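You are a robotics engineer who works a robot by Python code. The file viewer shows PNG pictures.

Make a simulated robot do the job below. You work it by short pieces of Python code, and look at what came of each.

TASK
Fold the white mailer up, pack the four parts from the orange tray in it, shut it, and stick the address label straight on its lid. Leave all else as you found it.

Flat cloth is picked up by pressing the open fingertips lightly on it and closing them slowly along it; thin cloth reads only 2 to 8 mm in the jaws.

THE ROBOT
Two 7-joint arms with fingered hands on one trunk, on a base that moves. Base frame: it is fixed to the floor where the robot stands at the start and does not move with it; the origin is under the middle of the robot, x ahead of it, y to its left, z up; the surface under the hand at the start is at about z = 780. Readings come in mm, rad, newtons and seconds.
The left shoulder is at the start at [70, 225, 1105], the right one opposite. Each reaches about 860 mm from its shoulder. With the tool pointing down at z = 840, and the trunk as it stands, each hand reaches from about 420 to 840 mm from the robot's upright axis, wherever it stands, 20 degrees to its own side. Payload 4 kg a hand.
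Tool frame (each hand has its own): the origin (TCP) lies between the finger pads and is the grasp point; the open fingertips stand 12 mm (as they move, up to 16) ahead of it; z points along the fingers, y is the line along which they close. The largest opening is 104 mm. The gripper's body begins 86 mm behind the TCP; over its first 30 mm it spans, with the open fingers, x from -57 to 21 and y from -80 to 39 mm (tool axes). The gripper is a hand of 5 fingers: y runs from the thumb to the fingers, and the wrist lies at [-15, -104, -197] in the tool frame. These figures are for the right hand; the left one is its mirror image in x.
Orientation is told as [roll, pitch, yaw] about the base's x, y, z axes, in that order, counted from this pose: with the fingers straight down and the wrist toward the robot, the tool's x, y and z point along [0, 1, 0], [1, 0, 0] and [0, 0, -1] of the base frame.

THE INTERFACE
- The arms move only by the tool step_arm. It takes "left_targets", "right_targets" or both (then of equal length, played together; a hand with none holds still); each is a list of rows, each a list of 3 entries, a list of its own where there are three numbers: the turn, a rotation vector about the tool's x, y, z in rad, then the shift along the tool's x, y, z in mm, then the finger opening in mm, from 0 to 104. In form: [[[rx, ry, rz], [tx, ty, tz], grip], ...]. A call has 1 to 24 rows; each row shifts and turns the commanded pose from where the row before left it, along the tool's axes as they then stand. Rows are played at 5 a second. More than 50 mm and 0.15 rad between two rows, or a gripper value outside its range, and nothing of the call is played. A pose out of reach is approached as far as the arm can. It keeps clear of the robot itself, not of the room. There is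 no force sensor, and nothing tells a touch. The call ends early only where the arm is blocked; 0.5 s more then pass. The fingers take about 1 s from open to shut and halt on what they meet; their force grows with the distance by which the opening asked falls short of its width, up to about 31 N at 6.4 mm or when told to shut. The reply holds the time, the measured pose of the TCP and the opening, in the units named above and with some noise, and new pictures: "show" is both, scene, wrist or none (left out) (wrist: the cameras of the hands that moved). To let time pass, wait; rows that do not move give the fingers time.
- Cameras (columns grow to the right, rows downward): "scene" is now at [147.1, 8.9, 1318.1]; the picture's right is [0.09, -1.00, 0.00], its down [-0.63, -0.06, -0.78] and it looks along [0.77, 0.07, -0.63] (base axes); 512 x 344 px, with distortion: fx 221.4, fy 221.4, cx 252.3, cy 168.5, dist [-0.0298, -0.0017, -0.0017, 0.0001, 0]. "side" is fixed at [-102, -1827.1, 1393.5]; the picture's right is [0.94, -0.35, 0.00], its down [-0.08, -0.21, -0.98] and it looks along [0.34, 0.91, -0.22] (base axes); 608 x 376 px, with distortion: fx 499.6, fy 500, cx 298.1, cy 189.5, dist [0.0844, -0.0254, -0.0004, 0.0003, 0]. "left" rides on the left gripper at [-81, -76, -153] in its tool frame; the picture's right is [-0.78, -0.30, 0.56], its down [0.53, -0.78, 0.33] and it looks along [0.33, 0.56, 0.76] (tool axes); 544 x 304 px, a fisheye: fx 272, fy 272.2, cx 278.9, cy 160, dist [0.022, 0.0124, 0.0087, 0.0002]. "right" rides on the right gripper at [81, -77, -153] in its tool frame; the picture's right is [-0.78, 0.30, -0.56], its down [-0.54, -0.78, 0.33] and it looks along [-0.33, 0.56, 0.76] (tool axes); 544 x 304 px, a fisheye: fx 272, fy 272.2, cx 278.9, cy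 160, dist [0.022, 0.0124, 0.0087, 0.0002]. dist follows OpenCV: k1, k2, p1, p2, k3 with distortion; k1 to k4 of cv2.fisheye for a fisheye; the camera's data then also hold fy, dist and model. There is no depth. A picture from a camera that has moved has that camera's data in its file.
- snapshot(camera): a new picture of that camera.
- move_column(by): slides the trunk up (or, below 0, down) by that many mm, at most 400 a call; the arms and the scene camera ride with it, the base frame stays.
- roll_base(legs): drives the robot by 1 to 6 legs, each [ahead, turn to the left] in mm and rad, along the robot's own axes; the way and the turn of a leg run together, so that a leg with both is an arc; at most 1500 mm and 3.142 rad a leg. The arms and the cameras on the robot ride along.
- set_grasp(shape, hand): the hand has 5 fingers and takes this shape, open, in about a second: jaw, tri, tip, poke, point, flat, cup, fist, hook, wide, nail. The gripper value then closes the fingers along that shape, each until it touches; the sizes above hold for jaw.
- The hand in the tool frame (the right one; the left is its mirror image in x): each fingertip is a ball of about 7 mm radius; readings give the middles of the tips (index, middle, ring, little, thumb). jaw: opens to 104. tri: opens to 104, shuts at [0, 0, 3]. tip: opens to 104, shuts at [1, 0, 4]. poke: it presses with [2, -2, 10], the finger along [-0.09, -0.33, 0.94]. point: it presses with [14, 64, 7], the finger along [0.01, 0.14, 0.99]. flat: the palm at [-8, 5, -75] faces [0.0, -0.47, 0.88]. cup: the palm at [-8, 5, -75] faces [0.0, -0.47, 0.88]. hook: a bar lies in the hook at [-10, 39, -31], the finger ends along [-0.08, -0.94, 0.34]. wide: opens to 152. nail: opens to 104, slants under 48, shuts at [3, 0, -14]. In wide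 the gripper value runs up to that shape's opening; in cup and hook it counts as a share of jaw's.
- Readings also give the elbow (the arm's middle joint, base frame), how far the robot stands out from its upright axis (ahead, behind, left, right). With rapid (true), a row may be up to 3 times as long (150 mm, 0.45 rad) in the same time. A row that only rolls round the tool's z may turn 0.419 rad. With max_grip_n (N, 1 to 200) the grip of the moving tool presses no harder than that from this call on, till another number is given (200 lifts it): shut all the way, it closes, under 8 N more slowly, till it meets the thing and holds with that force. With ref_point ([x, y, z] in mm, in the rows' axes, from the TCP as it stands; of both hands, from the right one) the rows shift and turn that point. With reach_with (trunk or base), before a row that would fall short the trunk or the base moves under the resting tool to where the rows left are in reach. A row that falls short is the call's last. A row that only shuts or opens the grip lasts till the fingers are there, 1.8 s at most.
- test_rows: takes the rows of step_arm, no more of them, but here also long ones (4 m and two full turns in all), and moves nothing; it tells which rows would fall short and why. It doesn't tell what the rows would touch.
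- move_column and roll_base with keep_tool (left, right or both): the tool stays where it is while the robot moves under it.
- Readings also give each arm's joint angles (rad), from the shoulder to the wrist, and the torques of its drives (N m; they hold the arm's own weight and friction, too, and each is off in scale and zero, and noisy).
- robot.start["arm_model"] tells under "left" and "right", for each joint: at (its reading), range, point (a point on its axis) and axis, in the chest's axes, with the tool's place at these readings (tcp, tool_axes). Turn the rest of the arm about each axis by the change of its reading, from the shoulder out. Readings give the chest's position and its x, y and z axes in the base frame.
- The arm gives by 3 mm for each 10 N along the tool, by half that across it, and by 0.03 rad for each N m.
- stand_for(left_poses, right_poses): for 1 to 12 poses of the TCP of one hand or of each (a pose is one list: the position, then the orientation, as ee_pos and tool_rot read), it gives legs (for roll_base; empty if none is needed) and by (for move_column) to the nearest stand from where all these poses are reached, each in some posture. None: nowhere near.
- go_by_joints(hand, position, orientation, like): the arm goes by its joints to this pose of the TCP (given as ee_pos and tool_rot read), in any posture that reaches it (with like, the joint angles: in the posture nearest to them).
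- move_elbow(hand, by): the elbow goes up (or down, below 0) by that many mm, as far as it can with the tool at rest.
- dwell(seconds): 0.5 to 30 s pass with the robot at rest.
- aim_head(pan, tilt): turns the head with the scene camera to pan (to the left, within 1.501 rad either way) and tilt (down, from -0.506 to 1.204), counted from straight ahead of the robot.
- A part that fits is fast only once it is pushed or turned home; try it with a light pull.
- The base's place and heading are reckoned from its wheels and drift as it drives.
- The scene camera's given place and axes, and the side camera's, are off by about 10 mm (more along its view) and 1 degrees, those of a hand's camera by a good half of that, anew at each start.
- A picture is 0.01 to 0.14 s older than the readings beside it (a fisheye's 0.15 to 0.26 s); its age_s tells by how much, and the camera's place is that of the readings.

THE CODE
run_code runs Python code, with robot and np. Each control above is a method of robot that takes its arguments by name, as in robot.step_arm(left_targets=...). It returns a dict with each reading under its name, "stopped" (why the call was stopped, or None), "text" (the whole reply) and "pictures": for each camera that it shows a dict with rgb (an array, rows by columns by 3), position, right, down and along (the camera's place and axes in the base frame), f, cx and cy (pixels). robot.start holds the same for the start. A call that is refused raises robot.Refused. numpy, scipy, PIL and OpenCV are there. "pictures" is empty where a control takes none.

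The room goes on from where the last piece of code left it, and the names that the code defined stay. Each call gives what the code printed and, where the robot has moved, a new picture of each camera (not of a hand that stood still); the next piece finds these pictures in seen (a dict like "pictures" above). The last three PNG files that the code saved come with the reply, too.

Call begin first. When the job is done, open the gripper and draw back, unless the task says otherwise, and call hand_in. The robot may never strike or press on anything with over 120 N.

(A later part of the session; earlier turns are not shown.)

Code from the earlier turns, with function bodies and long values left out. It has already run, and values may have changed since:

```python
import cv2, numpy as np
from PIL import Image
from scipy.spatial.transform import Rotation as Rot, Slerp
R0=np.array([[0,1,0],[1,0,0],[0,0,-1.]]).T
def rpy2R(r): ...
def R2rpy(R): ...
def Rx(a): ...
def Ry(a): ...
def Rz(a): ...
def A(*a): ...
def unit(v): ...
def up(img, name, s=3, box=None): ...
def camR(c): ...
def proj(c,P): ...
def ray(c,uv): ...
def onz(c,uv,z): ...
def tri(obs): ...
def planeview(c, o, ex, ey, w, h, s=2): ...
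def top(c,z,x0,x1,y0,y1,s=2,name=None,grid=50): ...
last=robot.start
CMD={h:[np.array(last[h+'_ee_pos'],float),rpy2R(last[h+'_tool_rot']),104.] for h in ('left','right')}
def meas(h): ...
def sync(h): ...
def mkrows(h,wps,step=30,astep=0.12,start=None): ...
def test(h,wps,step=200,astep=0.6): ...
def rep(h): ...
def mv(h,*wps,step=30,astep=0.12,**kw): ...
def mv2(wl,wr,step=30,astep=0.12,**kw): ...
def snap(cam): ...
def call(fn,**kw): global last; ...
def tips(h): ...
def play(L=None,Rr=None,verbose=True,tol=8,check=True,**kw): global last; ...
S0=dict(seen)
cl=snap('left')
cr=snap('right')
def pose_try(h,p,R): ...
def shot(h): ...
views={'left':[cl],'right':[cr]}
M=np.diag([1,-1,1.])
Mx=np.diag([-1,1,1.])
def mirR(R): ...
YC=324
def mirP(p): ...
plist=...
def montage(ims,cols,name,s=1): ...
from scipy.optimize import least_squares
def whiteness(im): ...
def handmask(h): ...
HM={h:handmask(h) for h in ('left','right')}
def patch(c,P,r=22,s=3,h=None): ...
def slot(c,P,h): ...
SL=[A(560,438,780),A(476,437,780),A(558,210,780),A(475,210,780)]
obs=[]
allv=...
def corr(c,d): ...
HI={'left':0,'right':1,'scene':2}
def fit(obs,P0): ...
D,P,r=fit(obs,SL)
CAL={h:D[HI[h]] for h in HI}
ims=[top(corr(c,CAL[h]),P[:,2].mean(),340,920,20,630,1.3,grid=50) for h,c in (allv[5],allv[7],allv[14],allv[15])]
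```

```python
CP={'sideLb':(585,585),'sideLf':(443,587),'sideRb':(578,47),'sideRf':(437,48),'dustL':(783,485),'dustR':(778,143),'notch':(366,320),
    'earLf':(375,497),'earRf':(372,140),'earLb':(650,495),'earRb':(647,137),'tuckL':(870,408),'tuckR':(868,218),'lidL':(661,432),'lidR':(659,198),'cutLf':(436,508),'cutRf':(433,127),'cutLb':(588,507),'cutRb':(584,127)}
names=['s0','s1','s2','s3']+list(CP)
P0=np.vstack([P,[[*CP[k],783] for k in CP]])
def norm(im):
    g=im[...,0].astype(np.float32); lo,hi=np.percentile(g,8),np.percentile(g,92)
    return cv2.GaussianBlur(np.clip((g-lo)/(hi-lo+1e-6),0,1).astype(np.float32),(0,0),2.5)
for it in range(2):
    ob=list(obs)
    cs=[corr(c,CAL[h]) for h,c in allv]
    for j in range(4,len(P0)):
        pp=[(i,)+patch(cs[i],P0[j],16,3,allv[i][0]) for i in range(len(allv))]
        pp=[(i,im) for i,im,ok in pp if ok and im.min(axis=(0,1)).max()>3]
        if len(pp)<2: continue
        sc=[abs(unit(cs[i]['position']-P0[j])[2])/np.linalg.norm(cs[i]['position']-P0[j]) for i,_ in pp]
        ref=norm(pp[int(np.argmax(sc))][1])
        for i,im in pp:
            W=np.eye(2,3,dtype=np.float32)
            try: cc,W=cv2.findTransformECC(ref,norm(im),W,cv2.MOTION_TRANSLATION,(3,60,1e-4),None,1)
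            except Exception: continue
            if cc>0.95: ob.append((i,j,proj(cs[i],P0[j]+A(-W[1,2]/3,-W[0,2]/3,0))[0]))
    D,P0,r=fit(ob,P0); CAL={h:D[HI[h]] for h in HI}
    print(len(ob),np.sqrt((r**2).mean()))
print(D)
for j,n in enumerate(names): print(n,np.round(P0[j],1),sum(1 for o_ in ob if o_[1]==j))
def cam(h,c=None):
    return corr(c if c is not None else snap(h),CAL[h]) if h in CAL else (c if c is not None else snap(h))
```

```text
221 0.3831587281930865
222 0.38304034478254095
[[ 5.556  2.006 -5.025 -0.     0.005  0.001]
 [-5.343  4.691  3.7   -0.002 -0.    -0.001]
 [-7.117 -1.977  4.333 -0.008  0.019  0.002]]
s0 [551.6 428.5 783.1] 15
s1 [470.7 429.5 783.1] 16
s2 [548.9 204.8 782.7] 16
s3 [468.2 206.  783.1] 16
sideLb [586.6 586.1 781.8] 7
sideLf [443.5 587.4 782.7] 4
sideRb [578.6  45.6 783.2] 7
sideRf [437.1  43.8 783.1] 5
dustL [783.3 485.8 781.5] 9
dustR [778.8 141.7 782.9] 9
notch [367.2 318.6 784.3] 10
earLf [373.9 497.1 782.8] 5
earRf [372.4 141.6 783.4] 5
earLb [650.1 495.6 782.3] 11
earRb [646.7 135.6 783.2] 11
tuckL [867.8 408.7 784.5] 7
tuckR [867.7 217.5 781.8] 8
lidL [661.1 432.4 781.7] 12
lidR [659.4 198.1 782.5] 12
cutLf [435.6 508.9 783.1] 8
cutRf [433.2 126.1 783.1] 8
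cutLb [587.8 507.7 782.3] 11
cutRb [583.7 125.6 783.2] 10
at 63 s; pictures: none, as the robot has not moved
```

```python
print(last['left_joint angles'], last['right_joint angles'])
r=call('go_by_joints',hand='right',position=[470,40,1030],orientation=[0,0,0],like=last['left_joint angles'])
print(r['right_joint angles'], r['right_ee_pos'], r['right_tool_rot'])
def resync(hs=('left','right'),n=4):
    global last
    acc={h:([],[]) for h in hs}
    for i in range(n):
        last=robot.dwell(seconds=0.5)
        for h in hs:
            p,R=meas(h); acc[h][0].append(p); acc[h][1].append(R)
    for h in hs:
        print(h,'sd',np.std(acc[h][0],0))
        CMD[h][0]=np.mean(acc[h][0],0); CMD[h][1]=Rot.from_matrix(np.array(acc[h][1])).mean().as_matrix()
resync()
print(CMD)
```

```text
[1.148, 1.077, -0.812, 1.929, 1.082, -1.501, 0.684] [1.888, 1.182, -1.733, 1.925, -1.866, 1.185, -2.328]
[1.267, 0.988, -0.782, 1.946, 1.11, -1.672, 0.737] [470.2, 41.0, 1029.3] [0.001, -0.004, -0.003]
left sd [0.346 0.071 0.303]
right sd [0.043 0.05  0.043]
{'left': [array([479.8  , 636.5  , 979.625]), array([[-0.002,  1.   , -0.001],
       [ 1.   ,  0.002, -0.   ],
       [-0.   , -0.001, -1.   ]]), 104.0], 'right': [array([ 470.575,   41.15 , 1029.175]), array([[ 0.001,  1.   ,  0.004],
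       [ 1.   , -0.001, -0.   ],
       [ 0.   ,  0.004, -1.   ]]), 104.0]}
at 70 s; pictures: scene, right, side
```

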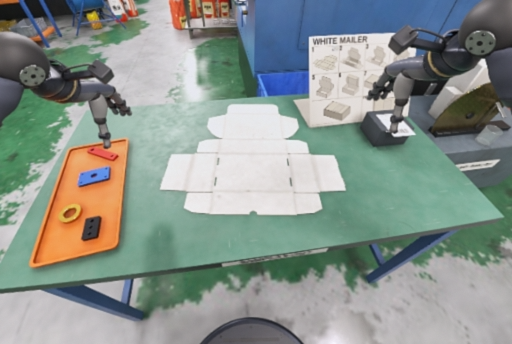

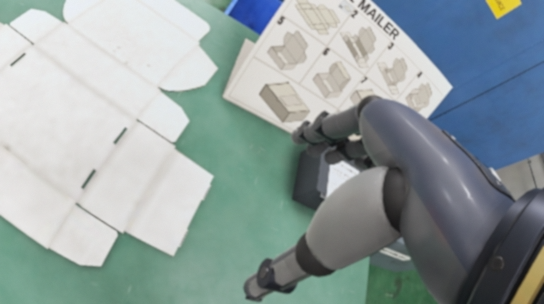

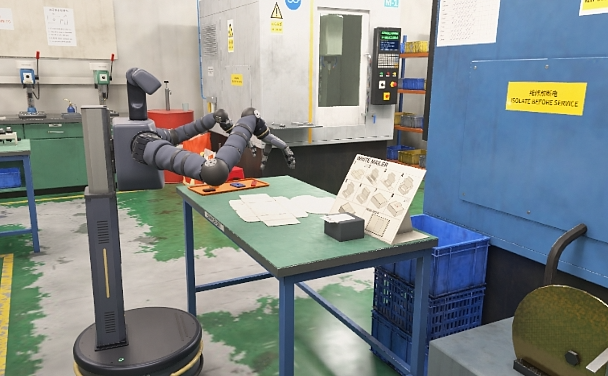

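```python
RL=Rz(-100)@Ry(-40)@R0
print(test('left',[([520,600,1030],Rz(-50)@Ry(-20)@R0),([540,430,1000],RL)]))
mv('left',([520,600,1030],Rz(-50)@Ry(-20)@R0),([540,430,1000],RL))
mv('right',([450,290,980],R0))
def shape(h,s):
    global last
    last=robot.set_grasp(shape=s,hand=h); CMD[h][2]=152. if s=='wide' else 104.
    return last
def grip(h,g,n=1,**kw): return mv(h,(None,None,g,n),verbose=False,**kw)
def sideview(c,h,s=2.2):
    p,R=meas(h)
    im=planeview(c,p+R@A(0,130,-190),-R[:,1],R[:,2],260,230,s).copy()
    for y in range(-120,121,20):
        for z in range(-180,41,20): cv2.drawMarker(im,(int((130-y)*s),int((z+190)*s)),(255,0,0) if (y,z)!=(0,0) else (255,255,0),cv2.MARKER_CROSS,5,1)
    return im
SH={}; ims=[]
for s_,gs in (('jaw',(104,40,0)),('nail',(104,48,30,0)),('tip',(0,)),('tri',(0,))):
    shape('right',s_)
    for g in gs:
        grip('right',g); robot.dwell(seconds=0.5); c=cam('left'); im=sideview(c,'right'); cv2.putText(im,f'{s_} {g}',(5,20),0,.7,(255,255,0),2); ims.append(im)
        SH[(s_,g)]=np.array(last['right_fingertips']); print(s_,g,last['right_grip_width'],last['right_fingertips'])
montage(ims,3,'a.png')
```

```text
every row is in reach
left fingertips at the last pose, as now bent (base frame): [[527.0, 387.0, 1035.0], [544.0, 383.0, 1035.0], [561.0, 381.0, 1039.0], [578.0, 393.0, 1051.0], [549.0, 475.0, 961.0]]
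l: p[540.8 431.  999.5] err[ 0.8  1.  -0.5] aerr[ 0.1 -0.1 -0.2] g103.7
r: p[449.2 288.4 981.1] err[-0.8 -1.6  1.1] aerr[ 0.   0.2 -0.1] g103.7
jaw 104 103.7 [[6.0, 57.7, 3.0], [-10.4, 59.4, 3.9], [-27.9, 58.5, 0.7], [-43.1, 57.5, -19.5], [0.0, -59.2, 2.0]]
jaw 40 40.4 [[5.9, 26.6, 3.5], [-11.8, 27.0, 4.1], [-26.8, 28.7, 0.3], [-42.6, 28.7, -11.2], [0.7, -26.7, 2.9]]
jaw 0 0.1 [[5.6, 3.6, 4.7], [-11.2, 3.1, 4.2], [-27.3, 4.2, 1.0], [-42.0, 5.2, -12.2], [0.4, -5.7, 2.9]]
nail 104 90.1 [[0.4, 56.8, 1.6], [-7.7, -3.6, -47.3], [-25.6, -8.4, -54.4], [-36.6, -8.3, -62.3], [1.2, -59.0, 2.1]]
nail 48 44.4 [[0.9, 27.0, -13.6], [-9.3, -3.7, -49.0], [-25.1, -6.4, -57.3], [-36.4, -8.4, -63.2], [1.3, -28.9, -13.1]]
nail 30 30.0 [[2.6, 19.7, -13.7], [-8.6, -3.3, -46.8], [-25.5, -7.0, -55.0], [-36.5, -7.4, -61.5], [1.0, -22.6, -16.6]]
nail 0 0.0 [[4.2, 5.1, -12.7], [-8.6, -3.3, -46.8], [-25.3, -7.0, -56.0], [-36.5, -7.4, -61.5], [3.3, -7.2, -14.2]]
tip 0 0.0 [[1.9, 7.1, 4.4], [-7.4, -2.7, -48.2], [-25.3, -6.9, -55.8], [-35.2, -8.4, -61.8], [0.5, -4.1, 2.9]]
tri 0 0.0 [[8.6, 2.7, 3.8], [-9.3, 3.3, 3.1], [-24.7, -6.9, -55.9], [-35.9, -7.6, -61.9], [-0.7, -7.6, 2.9]]
at 105 s; pictures: scene, right, left, side, a.png
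```

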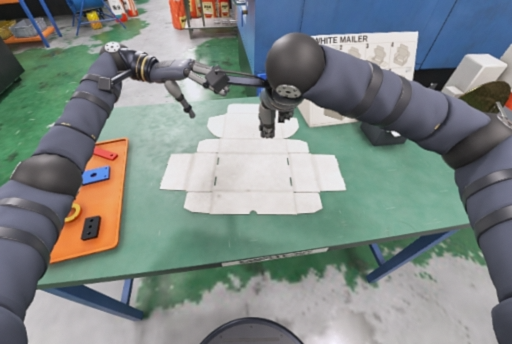

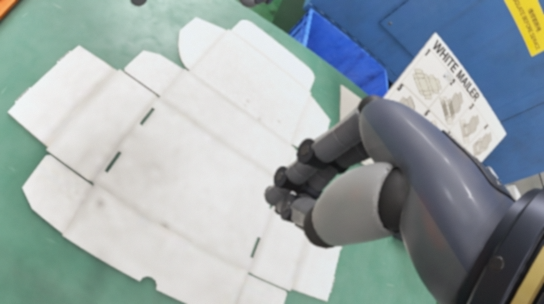

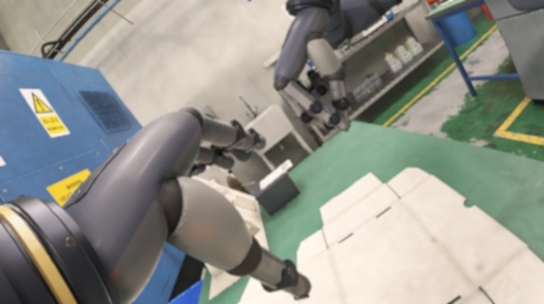

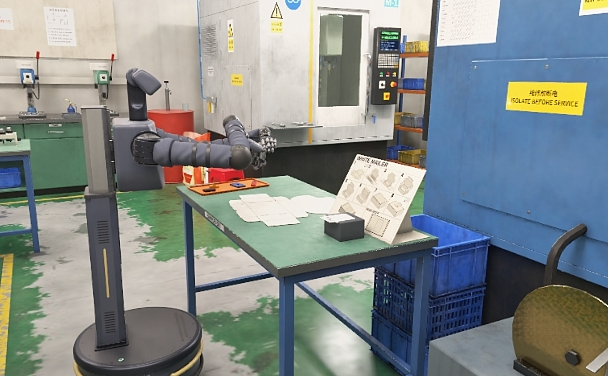

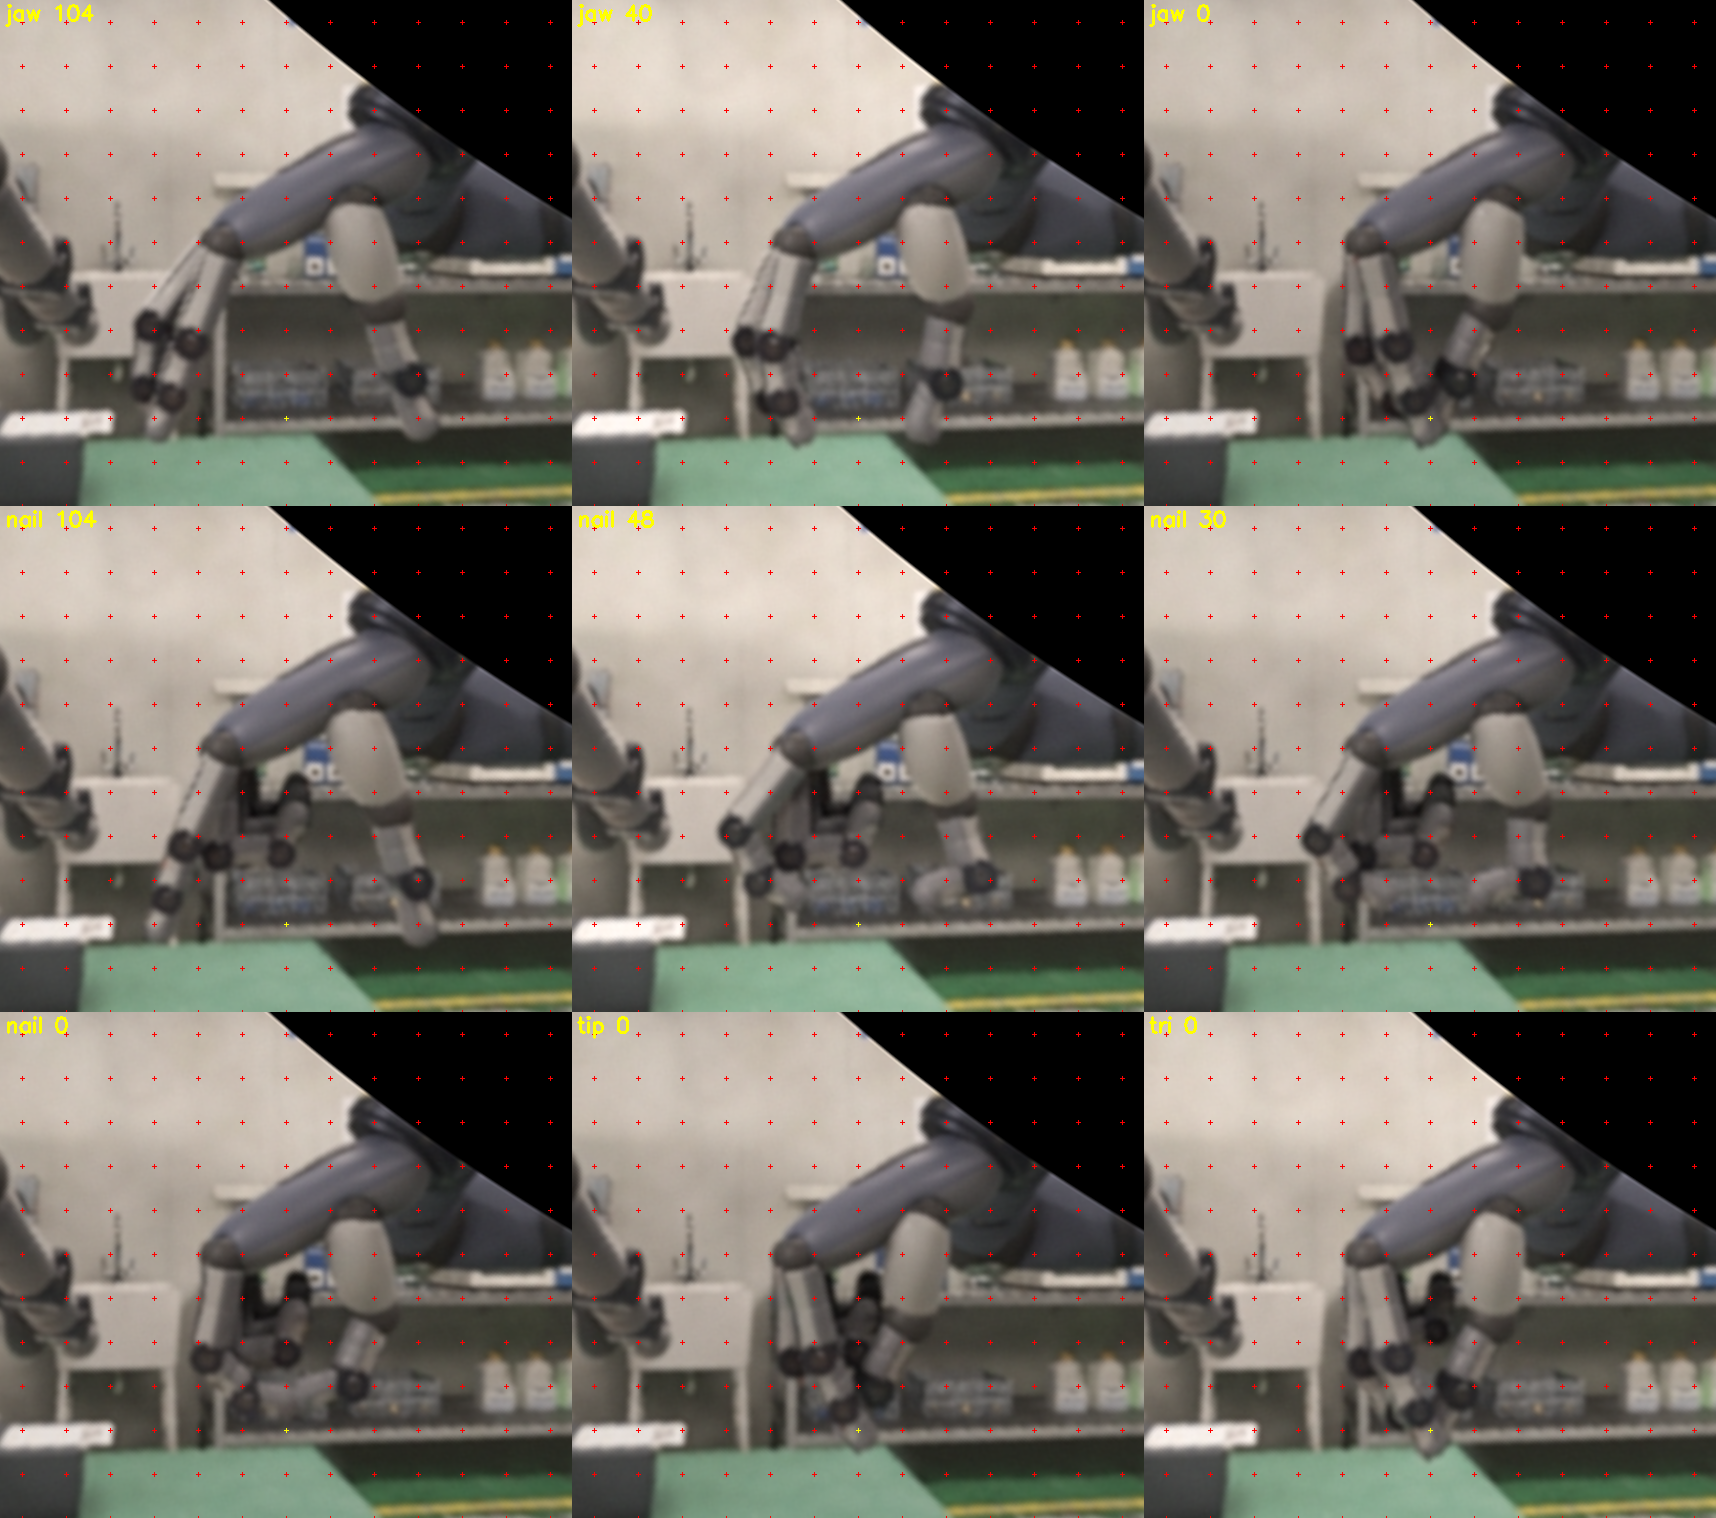

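```python
ims=[]
mv('right',([430,270,960],R0))
for s_,gs in (('poke',(104,0)),('point',(104,)),('flat',(104,0)),('hook',(104,50)),('wide',(152,)),('cup',(104,))):
    shape('right',s_)
    for g in gs:
        grip('right',g); robot.dwell(seconds=0.5); c=cam('left'); im=sideview(c,'right'); cv2.putText(im,f'{s_} {g}',(5,20),0,.7,(255,255,0),2); ims.append(im)
        SH[(s_,g)]=np.array(last['right_fingertips']); print(s_,g,last['right_grip_width'],last['right_fingertips'])
montage(ims,3,'a.png')
shape('right','nail'); grip('right',44); robot.dwell(seconds=0.5)
up(snap('right'),'b.png',6,(220,90,420,260))
```

```text
r: p[429.2 269.1 959.6] err[-0.8 -0.9 -0.4] aerr[ 0.   0.2 -0.1] g0.0
poke 104 0.0 [[2.0, -0.4, 2.7], [-9.3, -2.5, -46.9], [-24.4, -6.9, -55.5], [-36.8, -8.9, -61.4], [6.3, -2.6, -40.9]]
poke 0 0.0 [[2.0, -0.4, 2.7], [-9.3, -2.5, -46.9], [-24.4, -6.9, -55.5], [-36.8, -8.9, -61.4], [6.3, -2.6, -40.9]]
point 104 96.0 [[15.3, 62.3, 0.0], [-9.8, -7.2, -57.3], [-24.3, -10.2, -62.8], [-37.1, -9.4, -66.4], [18.5, 31.0, -27.1]]
flat 104 96.0 [[12.2, 95.8, -24.1], [-10.8, 106.1, -19.7], [-33.1, 98.2, -23.8], [-55.3, 74.5, -34.1], [42.1, 56.2, -46.6]]
flat 0 96.0 [[12.2, 95.8, -24.1], [-10.8, 106.1, -19.7], [-33.1, 98.2, -23.8], [-54.2, 75.8, -36.8], [40.2, 56.9, -46.2]]
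hook 104 39.9 [[8.1, 32.8, -17.3], [-10.1, 37.5, -9.5], [-28.5, 30.3, -15.3], [-46.4, 22.2, -30.7], [48.9, 48.7, -42.3]]
hook 50 19.8 [[6.7, 9.3, -33.9], [-8.9, 11.3, -29.9], [-27.7, 6.8, -33.4], [-45.2, 5.4, -43.8], [41.5, 51.8, -42.5]]
wide 152 151.8 [[6.0, 82.0, -14.4], [-11.1, 83.3, -12.4], [-28.1, 84.6, -17.0], [-45.6, 77.6, -38.3], [0.0, -84.2, -15.1]]
cup 104 59.9 [[18.2, 99.2, -28.0], [-9.6, 110.2, -23.9], [-37.8, 99.9, -27.9], [-64.0, 77.2, -38.7], [53.7, 39.8, -34.5]]
at 131 s; pictures: scene, right, side, a.png, b.png
```

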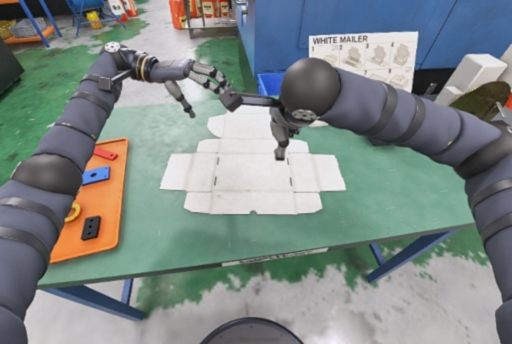

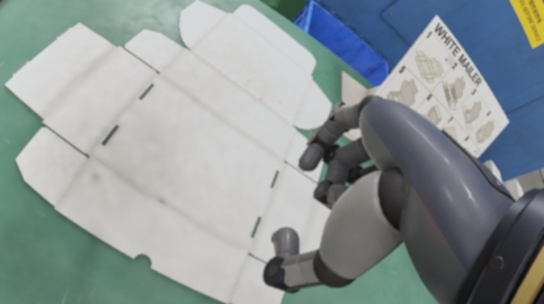

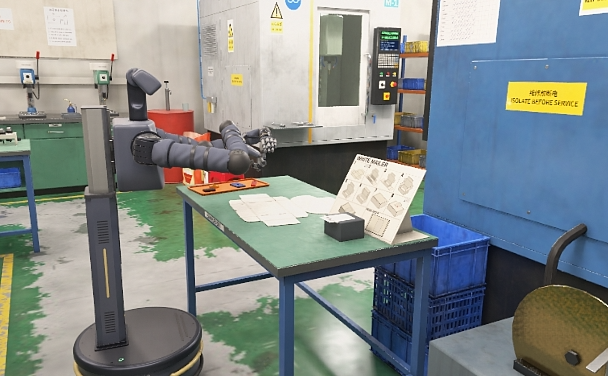

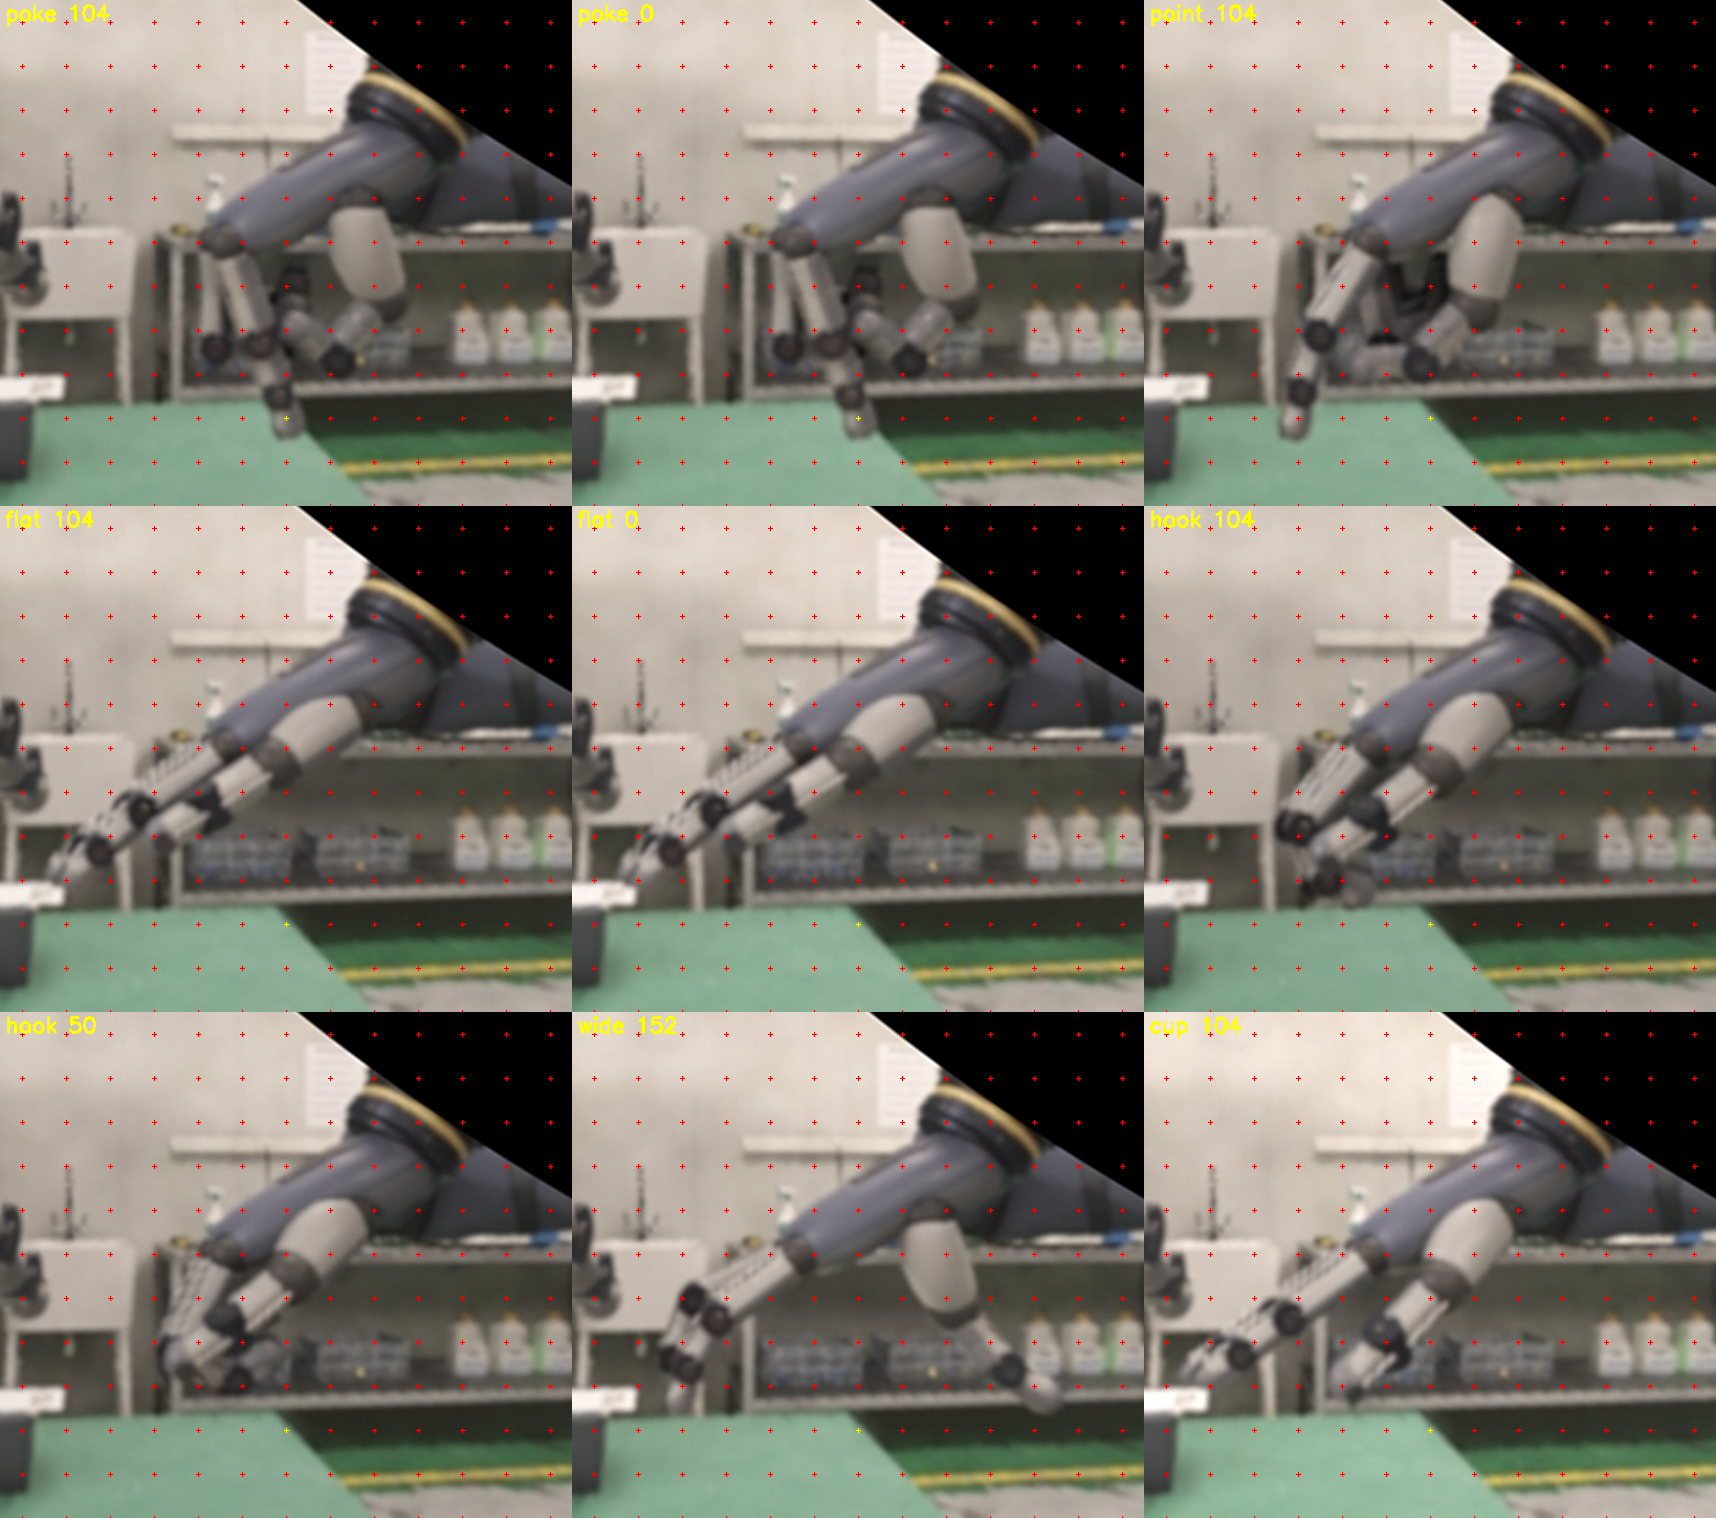

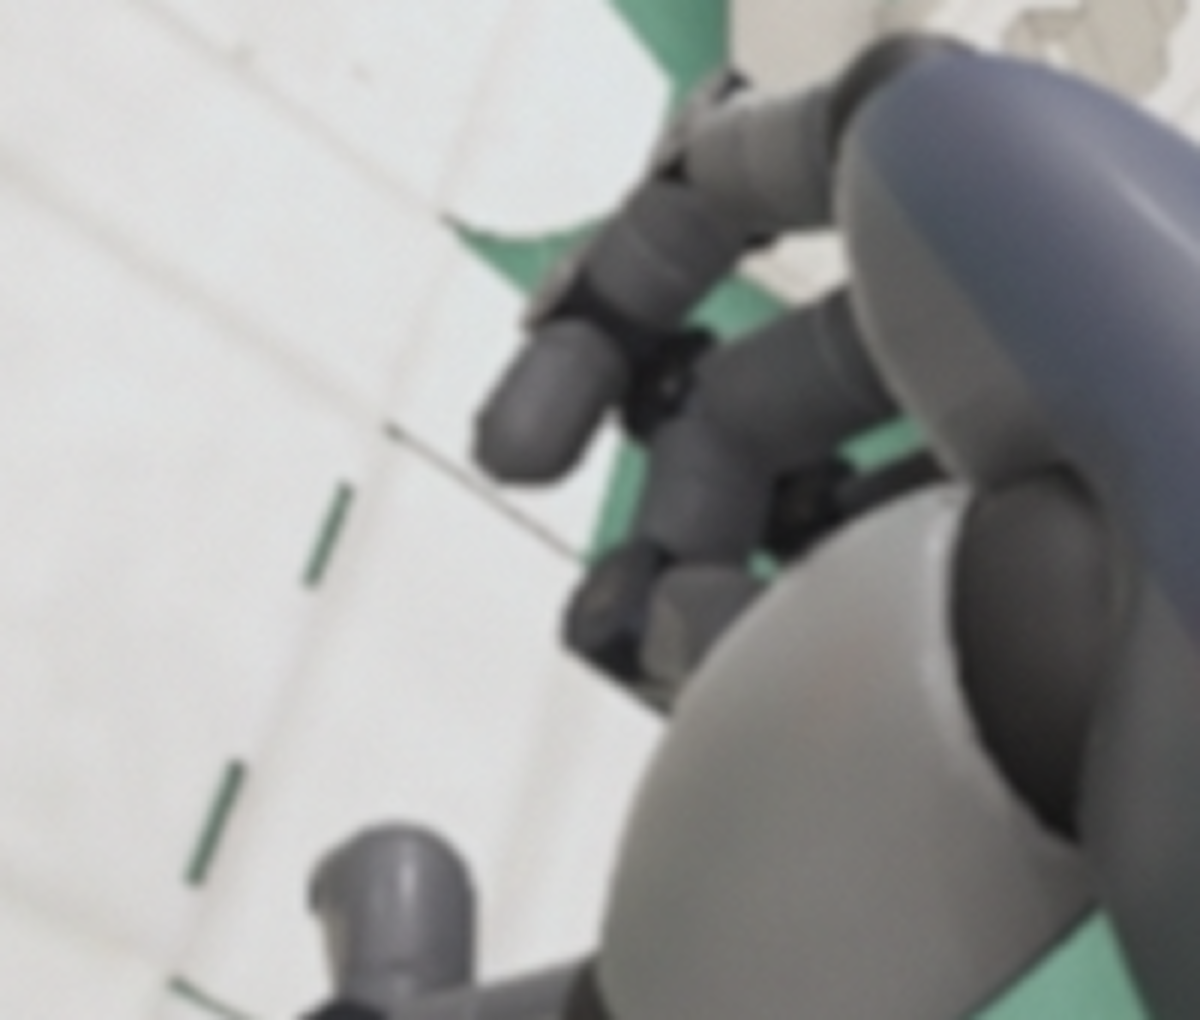

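```python
BOX=dict(c=A(509.9,317.3),yaw=-0.69,z=781.)
def RB(): return Rz(BOX['yaw'])
def B(u,v,w=0): return A(*BOX['c'],BOX['z'])+RB()@A(u,v,w)
def toB(p): return (np.array(p)-A(*BOX['c'],BOX['z']))@RB()
def ori(yaw=0,pitch=0,roll=0): return RB()@Rz(yaw)@Ry(pitch)@Rx(roll)@R0
mv('right',([400,120,950],R0))
mv('left',(B(30,70,150),ori(-75)))
mv('left',(B(30,60,25),ori(-75)))
for w in (18,16,14,13,12,11,10,9,8):
    mv('left',(B(30,60,w),),verbose=False)
    print(w,np.round(toB(meas('left')[0]),1),np.round(toB(tips('left'))[:,2],1),np.array(last['left_fingertips'])[[0,1,4]].ravel(),last['left_joint torques'])
```

```text
r: p[398.9 116.  948.5] err[-1.1 -4.  -1.5] aerr[0.1 0.2 0.1] g43.9
l: p[543.1 390.  931.5] err[2.4 3.1 0.5] aerr[ 0.2 -0.1  0.2] g103.7
l: p[542.1 378.7 805.9] err[ 1.5  1.8 -0.1] aerr[0.  0.1 0. ] g103.7
18 [31.6 61.2 17.2] [13.7 13.2 17.6 36.3 15.2] [ -6.1  57.9   3.5  11.5  58.6   3.9   0.4 -59.2   2.1] [18.6, 0.44, 7.32, 3.46, 0.41, 0.59, 0.02]
16 [30.2 61.2 14.5] [11.  10.5 14.9 33.6 12.5] [ -6.1  57.9   3.5  11.5  58.6   3.9   0.4 -59.2   2.1] [19.88, -0.42, 7.1, 2.89, 0.48, 0.42, -0.01]
14 [30.7 61.  13.4] [10.   9.5 13.9 32.5 11.2] [ -6.1  57.9   3.5  11.5  58.6   3.9   0.4 -59.2   2.1] [18.97, 0.28, 6.87, 3.64, 0.33, 0.55, 0.03]
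13 [32.3 62.  13.1] [ 9.7  8.4 13.7 32.4 10.9] [ -6.1  57.9   3.5  11.3  59.4   4.8   0.4 -59.2   2.1] [18.23, 1.77, 6.87, 4.01, 0.34, 0.42, 0.01]
12 [32.4 62.  12.9] [ 9.5  8.2 13.5 32.2 10.7] [ -6.1  57.9   3.5  11.3  59.4   4.8   0.4 -59.2   2.1] [17.72, -0.16, 6.4, 2.96, 0.14, 0.4, -0.03]
11 [32.5 61.8 12.7] [ 9.5  9.1 13.4 32.1 10.3] [ -6.1  57.9   3.5  11.1  58.5   3.9   0.4 -59.2   2.1] [17.29, 0.58, 5.76, 2.29, 0.17, 0.3, 0.02]
10 [31.3 61.4 13.5] [10.5 10.1 14.6 33.3 10.9] [ -6.1  57.9   3.5  11.1  58.5   3.9   0.4 -59.2   2.1] [15.99, -0.02, 5.07, 2.5, -0.04, 0.16, 0.01]
9 [31.8 59.9 12.3] [ 9.4  9.1 13.6 32.3  9.6] [ -6.1  57.9   3.5  11.1  58.5   3.9   0.4 -59.2   2.1] [16.39, 1.36, 4.62, 2.47, -0.03, 0.11, 0.0]
8 [32.  60.1 12.5] [ 9.7  9.4 13.9 32.6  9.6] [ -6.1  57.9   3.5  11.1  58.5   3.9   0.4 -59.2   2.1] [15.66, -0.28, 4.28, 2.75, -0.05, 0.12, -0.01]
at 140 s; pictures: scene, right, left, side
```

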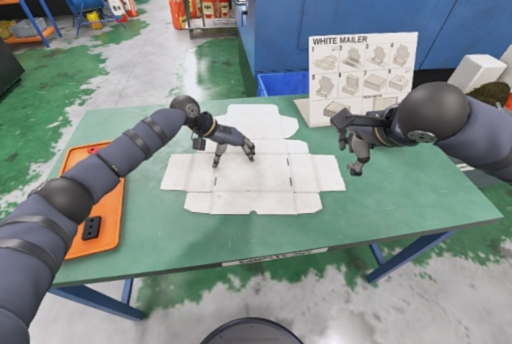

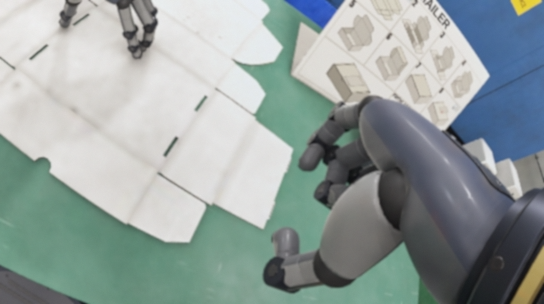

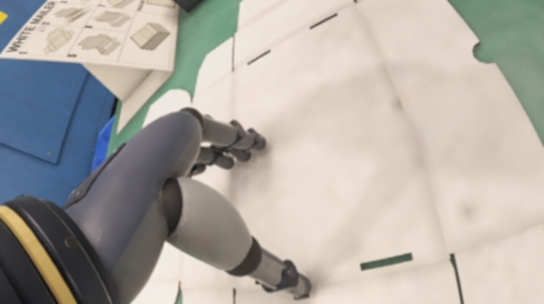

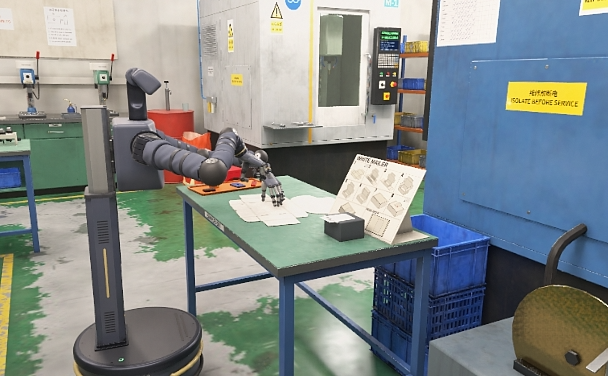

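```python
def at(pt,target,R,g=None): return (np.array(target)-R@np.array(pt,float),R,g)
def ft(h): return np.array(last[h+'_fingertips'])
def fix(h,n=3):
    # take the measured pose in free air as the truth
    global last
    ps=[];Rs=[]
    for i in range(n):
        last=robot.dwell(seconds=0.5); p,R=meas(h); ps.append(p); Rs.append(R)
    p=np.mean(ps,0); print('fix',h,np.round(p-CMD[h][0],1)); CMD[h][0]=p; CMD[h][1]=Rot.from_matrix(np.array(Rs)).mean().as_matrix()
print(ft('right'))
TH=ft('right')[4].copy()
Rn=ori(0,-5)
mv('right',at(TH,B(-166,-60,60),Rn),at(TH,B(-166,-60,20),Rn))
fix('right')
for w in (16,13,11,10,9,8,7,6,5):
    mv('right',at(TH,B(-166,-60,w),Rn),verbose=False)
    print(w,np.round(toB(tips('right'))[[0,4]],1).ravel(),ft('right')[4],last['right_joint torques'])
up(snap('right'),'a.png',6,(200,150,400,304))
```

```text
[[  0.9  28.5 -14.1]
 [ -9.2  -3.8 -45.9]
 [-25.   -7.2 -54.9]
 [-37.1  -8.2 -60.7]
 [  0.9 -30.5 -15.7]]
r: p[371.6 255.5 791.7] err[-3.3 -2.5  3.7] aerr[-0.1  0.5  0.2] g43.9
fix right [-3.3 -2.5  4. ]
16 [-106.9  -59.4   17.3 -165.8  -59.6   13.6] [  0.9 -30.5 -15.7] [12.88, 0.63, 5.95, 4.23, -0.7, 0.17, 0.09]
13 [-107.2  -59.5   14.2 -166.1  -59.8   10.5] [  0.9 -30.5 -15.7] [12.3, 0.37, 6.04, 3.93, -0.77, 0.14, 0.03]
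11 [-108.3  -59.6   12.4 -167.2  -59.9    8.7] [  0.9 -30.5 -15.7] [12.4, 0.19, 5.96, 3.86, -0.82, 0.15, 0.1]
10 [-106.8  -59.7    9.7 -165.7  -59.9    6.2] [  0.9 -30.5 -15.7] [12.54, 0.52, 5.76, 3.42, -0.68, 0.1, 0.02]
9 [-106.7  -59.5    9.7 -165.6  -59.7    6.2] [  0.9 -30.5 -15.7] [11.07, 0.64, 5.18, 2.68, -0.71, 0.16, 0.02]
8 [-106.8  -59.2    9.4 -165.7  -59.4    6.1] [  0.9 -30.5 -15.7] [11.29, 0.91, 4.86, 2.73, -0.41, 0.12, 0.02]
7 [-106.6  -59.5    9.5 -165.5  -59.7    6.2] [  0.9 -30.5 -15.7] [9.88, 1.58, 4.32, 2.53, -0.23, 0.07, -0.04]
6 [-106.6  -59.2    9.4 -165.5  -59.4    6.1] [  0.9 -30.5 -15.7] [9.43, 0.72, 3.88, 1.87, -0.17, 0.17, 0.01]
5 [-105.6  -58.9   11.1 -164.3  -59.7    7.4] [  0.  -30.3 -15.5] [8.88, 0.99, 3.14, 1.39, -0.09, 0.31, 0.06]
at 148 s; pictures: scene, right, side, a.png
```

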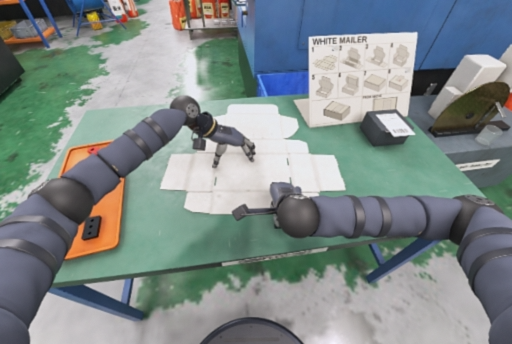

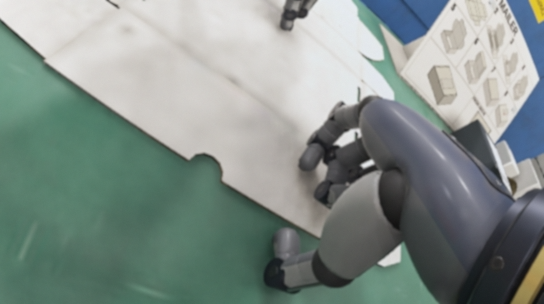

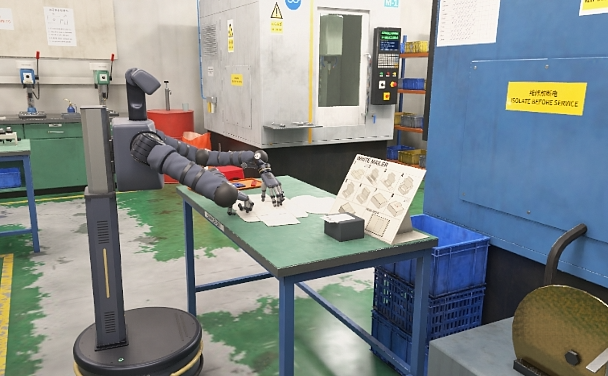

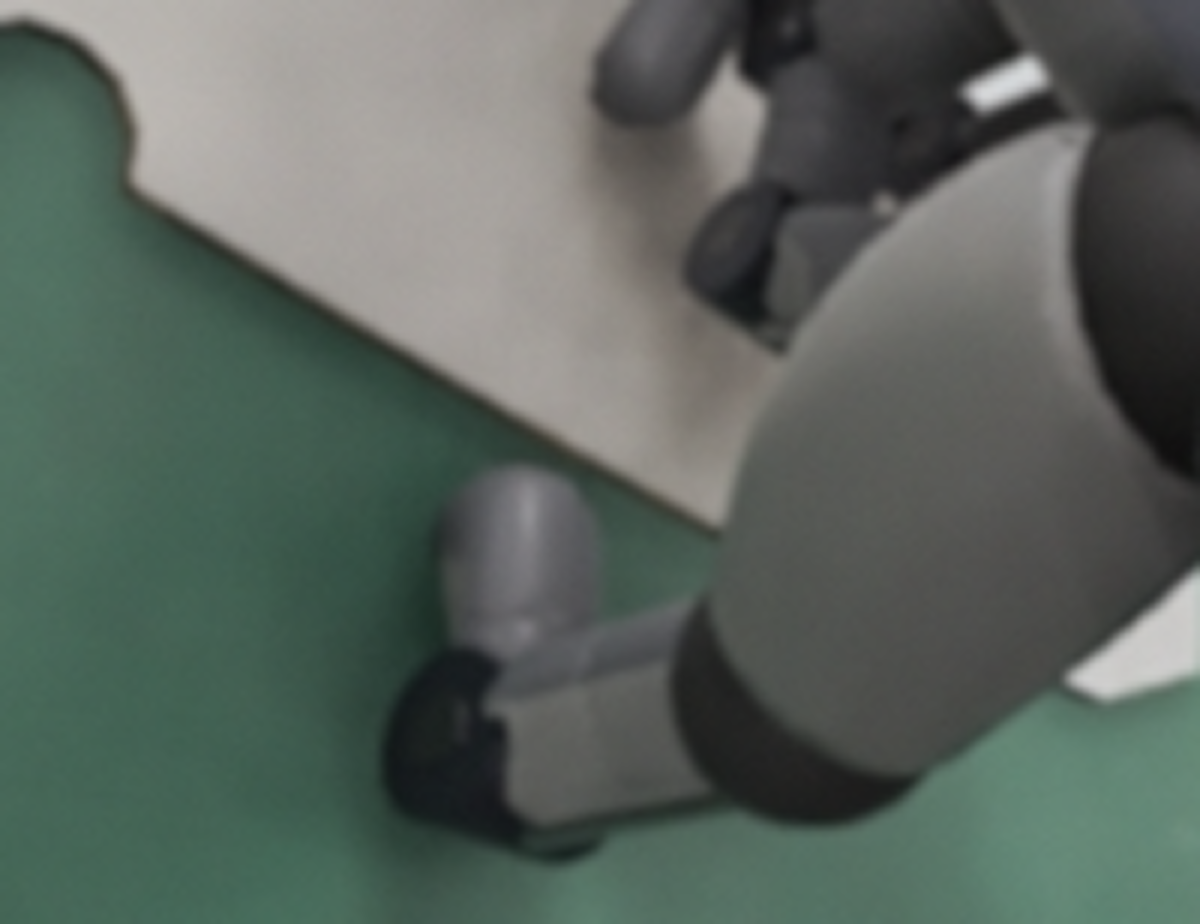

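```python
def tq(h): return np.array(last[h+'_joint torques'])
def st(h,idx=(0,4)): return f"{np.round(toB(tips(h))[list(idx)],1).ravel()} tq{tq(h)} zc{last['chest position'][2]}"
Rn=ori(0,-8)
mv('right',at(TH,B(-166,-60,13),Rn)); print(st('right'))
for w in (11,10,9,8,7):
    mv('right',at(TH,B(-166,-60,w),Rn),verbose=False); print(w,st('right'))
ims=[]
for u in (-162,-158,-155,-152,-149,-146):
    mv('right',at(TH,B(u,-60,7),Rn),verbose=False); print(u,st('right'))
    robot.dwell(seconds=0.5); ims.append(snap('right')['rgb'][130:304,180:380])
montage(ims,3,'a.png',2.7)
```

```text
r: p[375.8 258.1 778.8] err[ 0.2  0.1 -3.9] aerr[ 0.1 -0.  -0. ] g42.6
[-107.1  -59.9   15.7 -165.7  -57.6    8.7] tq[11.88  1.12  5.66  4.44 -0.89 -0.01  0.1 ] zc1104.4
11 [-106.8  -59.8   14.4 -164.2  -60.8    7.4] tq[12.    0.14  5.59  3.91 -0.67  0.12  0.02] zc1104.6
10 [-106.8  -59.6   14.1 -164.2  -60.6    7.1] tq[11.28  0.41  5.36  3.26 -0.65  0.17  0.03] zc1106.6
9 [-106.1  -58.2   14.5 -162.6  -58.2    6.8] tq[11.67  0.47  5.26  3.26 -0.57  0.08  0.02] zc1106.6
8 [-103.8  -57.8   15.2 -162.2  -58.9    8.6] tq[10.    1.16  4.16  2.34 -0.25  0.18 -0.01] zc1106.6
7 [-103.7  -57.9   15.2 -162.1  -59.     8.6] tq[10.41  1.47  4.07  2.7  -0.26  0.2   0.04] zc1106.6
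-162 [-104.6  -59.5   15.4 -163.1  -59.5    9.1] tq[10.5   1.7   4.03  1.25 -0.47  0.32  0.05] zc1105.9
-158 [ -99.8  -57.8   13.1 -158.7  -56.4    6.2] tq[10.44  1.51  4.1   1.01 -0.6   0.08  0.01] zc1105.9
-155 [ -96.8  -57.9   13.  -154.7  -57.4    6.4] tq[11.38  1.79  4.46  0.88 -0.78 -0.04  0.01] zc1105.9
-152 [ -96.5  -58.7   14.8 -155.9  -58.7    6.7] tq[11.9   3.55  4.84 -0.36 -1.15 -0.13 -0.03] zc1105.7
-149 [ -92.3  -57.5   13.5 -151.1  -57.6    7.2] tq[12.32  2.93  5.3   0.45 -1.33  0.06  0.03] zc1105.7
-146 [ -89.   -59.3   14.6 -146.9  -58.9    7.8] tq[12.18  1.29  5.15  0.54 -1.04  0.2   0.08] zc1104.8
at 159 s; pictures: scene, right, side, a.png
```

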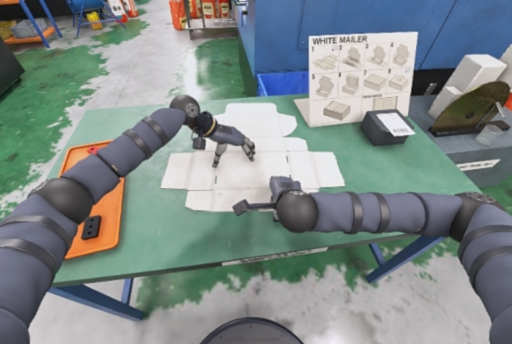

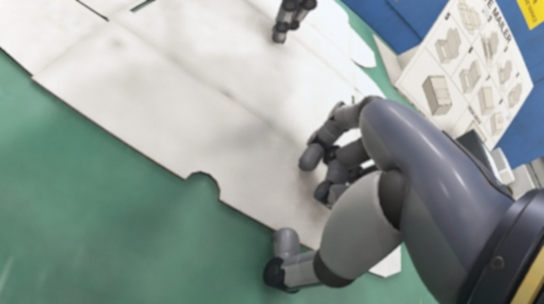

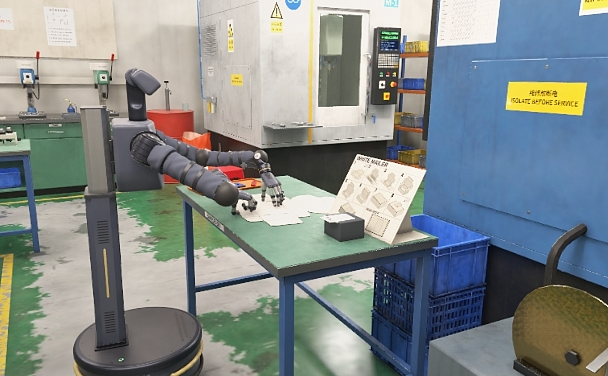

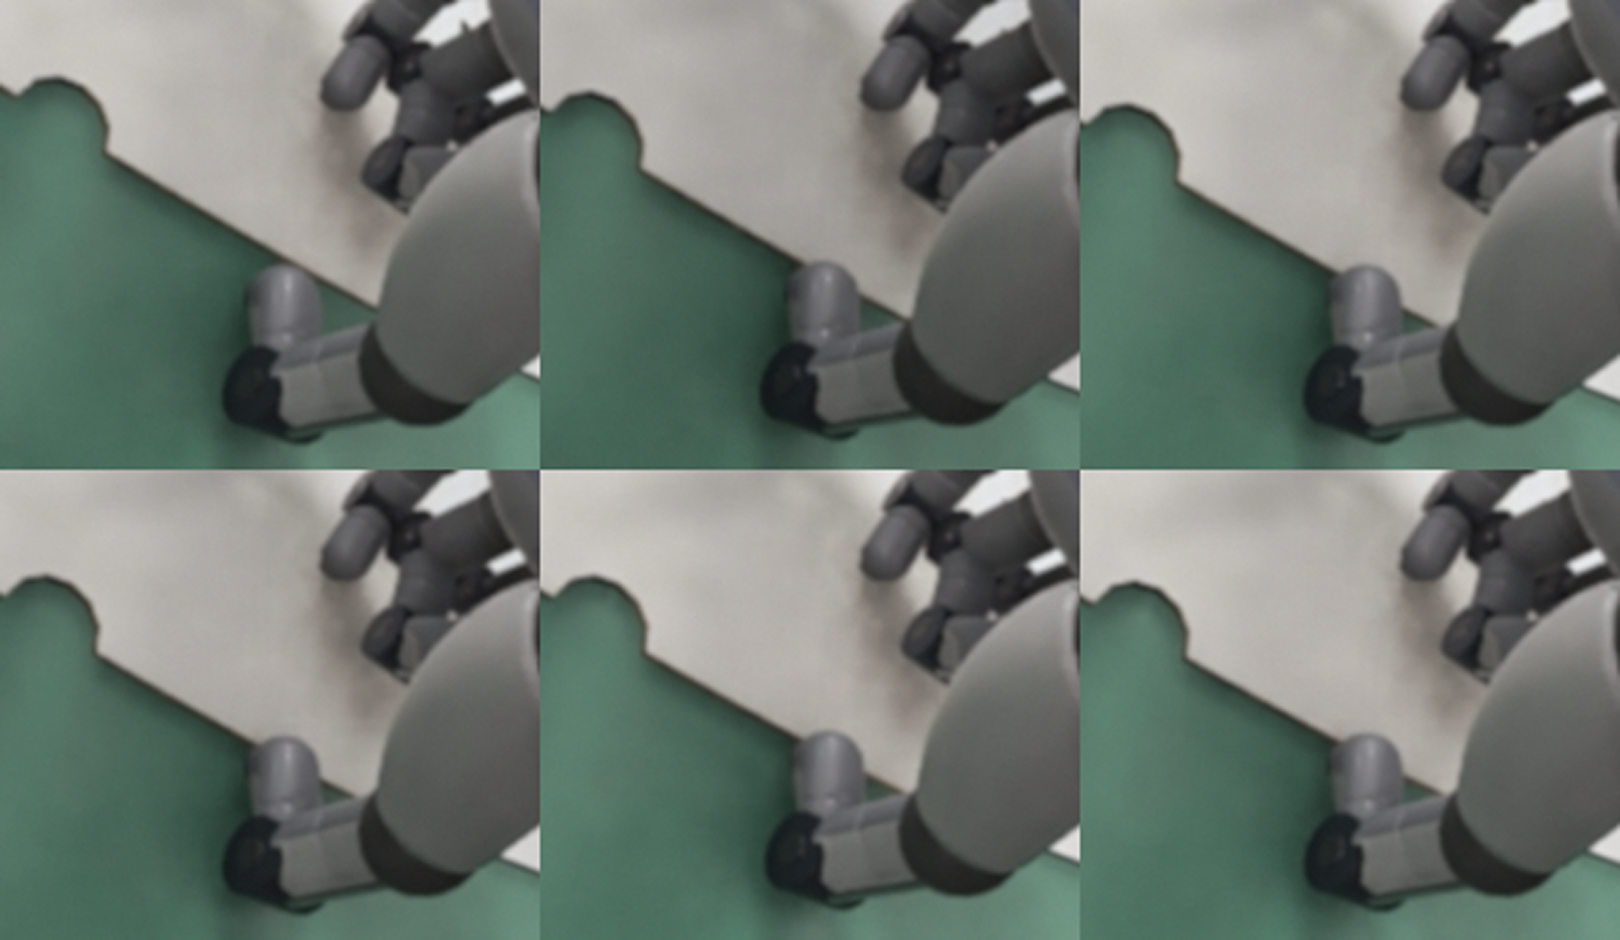

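```python
ims=[]
for u,w,pt in ((-145,11,-8),(-144,14,-10),(-143,18,-13),(-141,23,-17)):
    mv('right',at(TH,B(u,-60,w),ori(0,pt)),verbose=False); print(u,st('right'))
    robot.dwell(seconds=0.5); ims.append(snap('right')['rgb'][130:304,180:380])
montage(ims,2,'a.png',3)
```

```text
-145 [ -87.4  -59.9   14.2 -146.8  -59.4    7.4] tq[14.02  1.61  6.83  2.27 -1.63  0.28  0.19] zc1104.1
-144 [ -85.4  -59.    18.4 -141.9  -59.     9.6] tq[14.19  0.33  7.32  3.28 -1.55  0.08  0.16] zc1104.3
-143 [ -83.4  -60.    26.7 -139.3  -59.8   14.5] tq[13.23  0.98  6.04  3.93 -0.81  0.14  0.04] zc1104.2
-141 [ -82.3  -59.3   35.8 -137.3  -59.2   19.9] tq[12.16  0.45  5.79  3.83 -0.96  0.15  0.1 ] zc1104.2
at 164 s; pictures: scene, right, side, a.png
```

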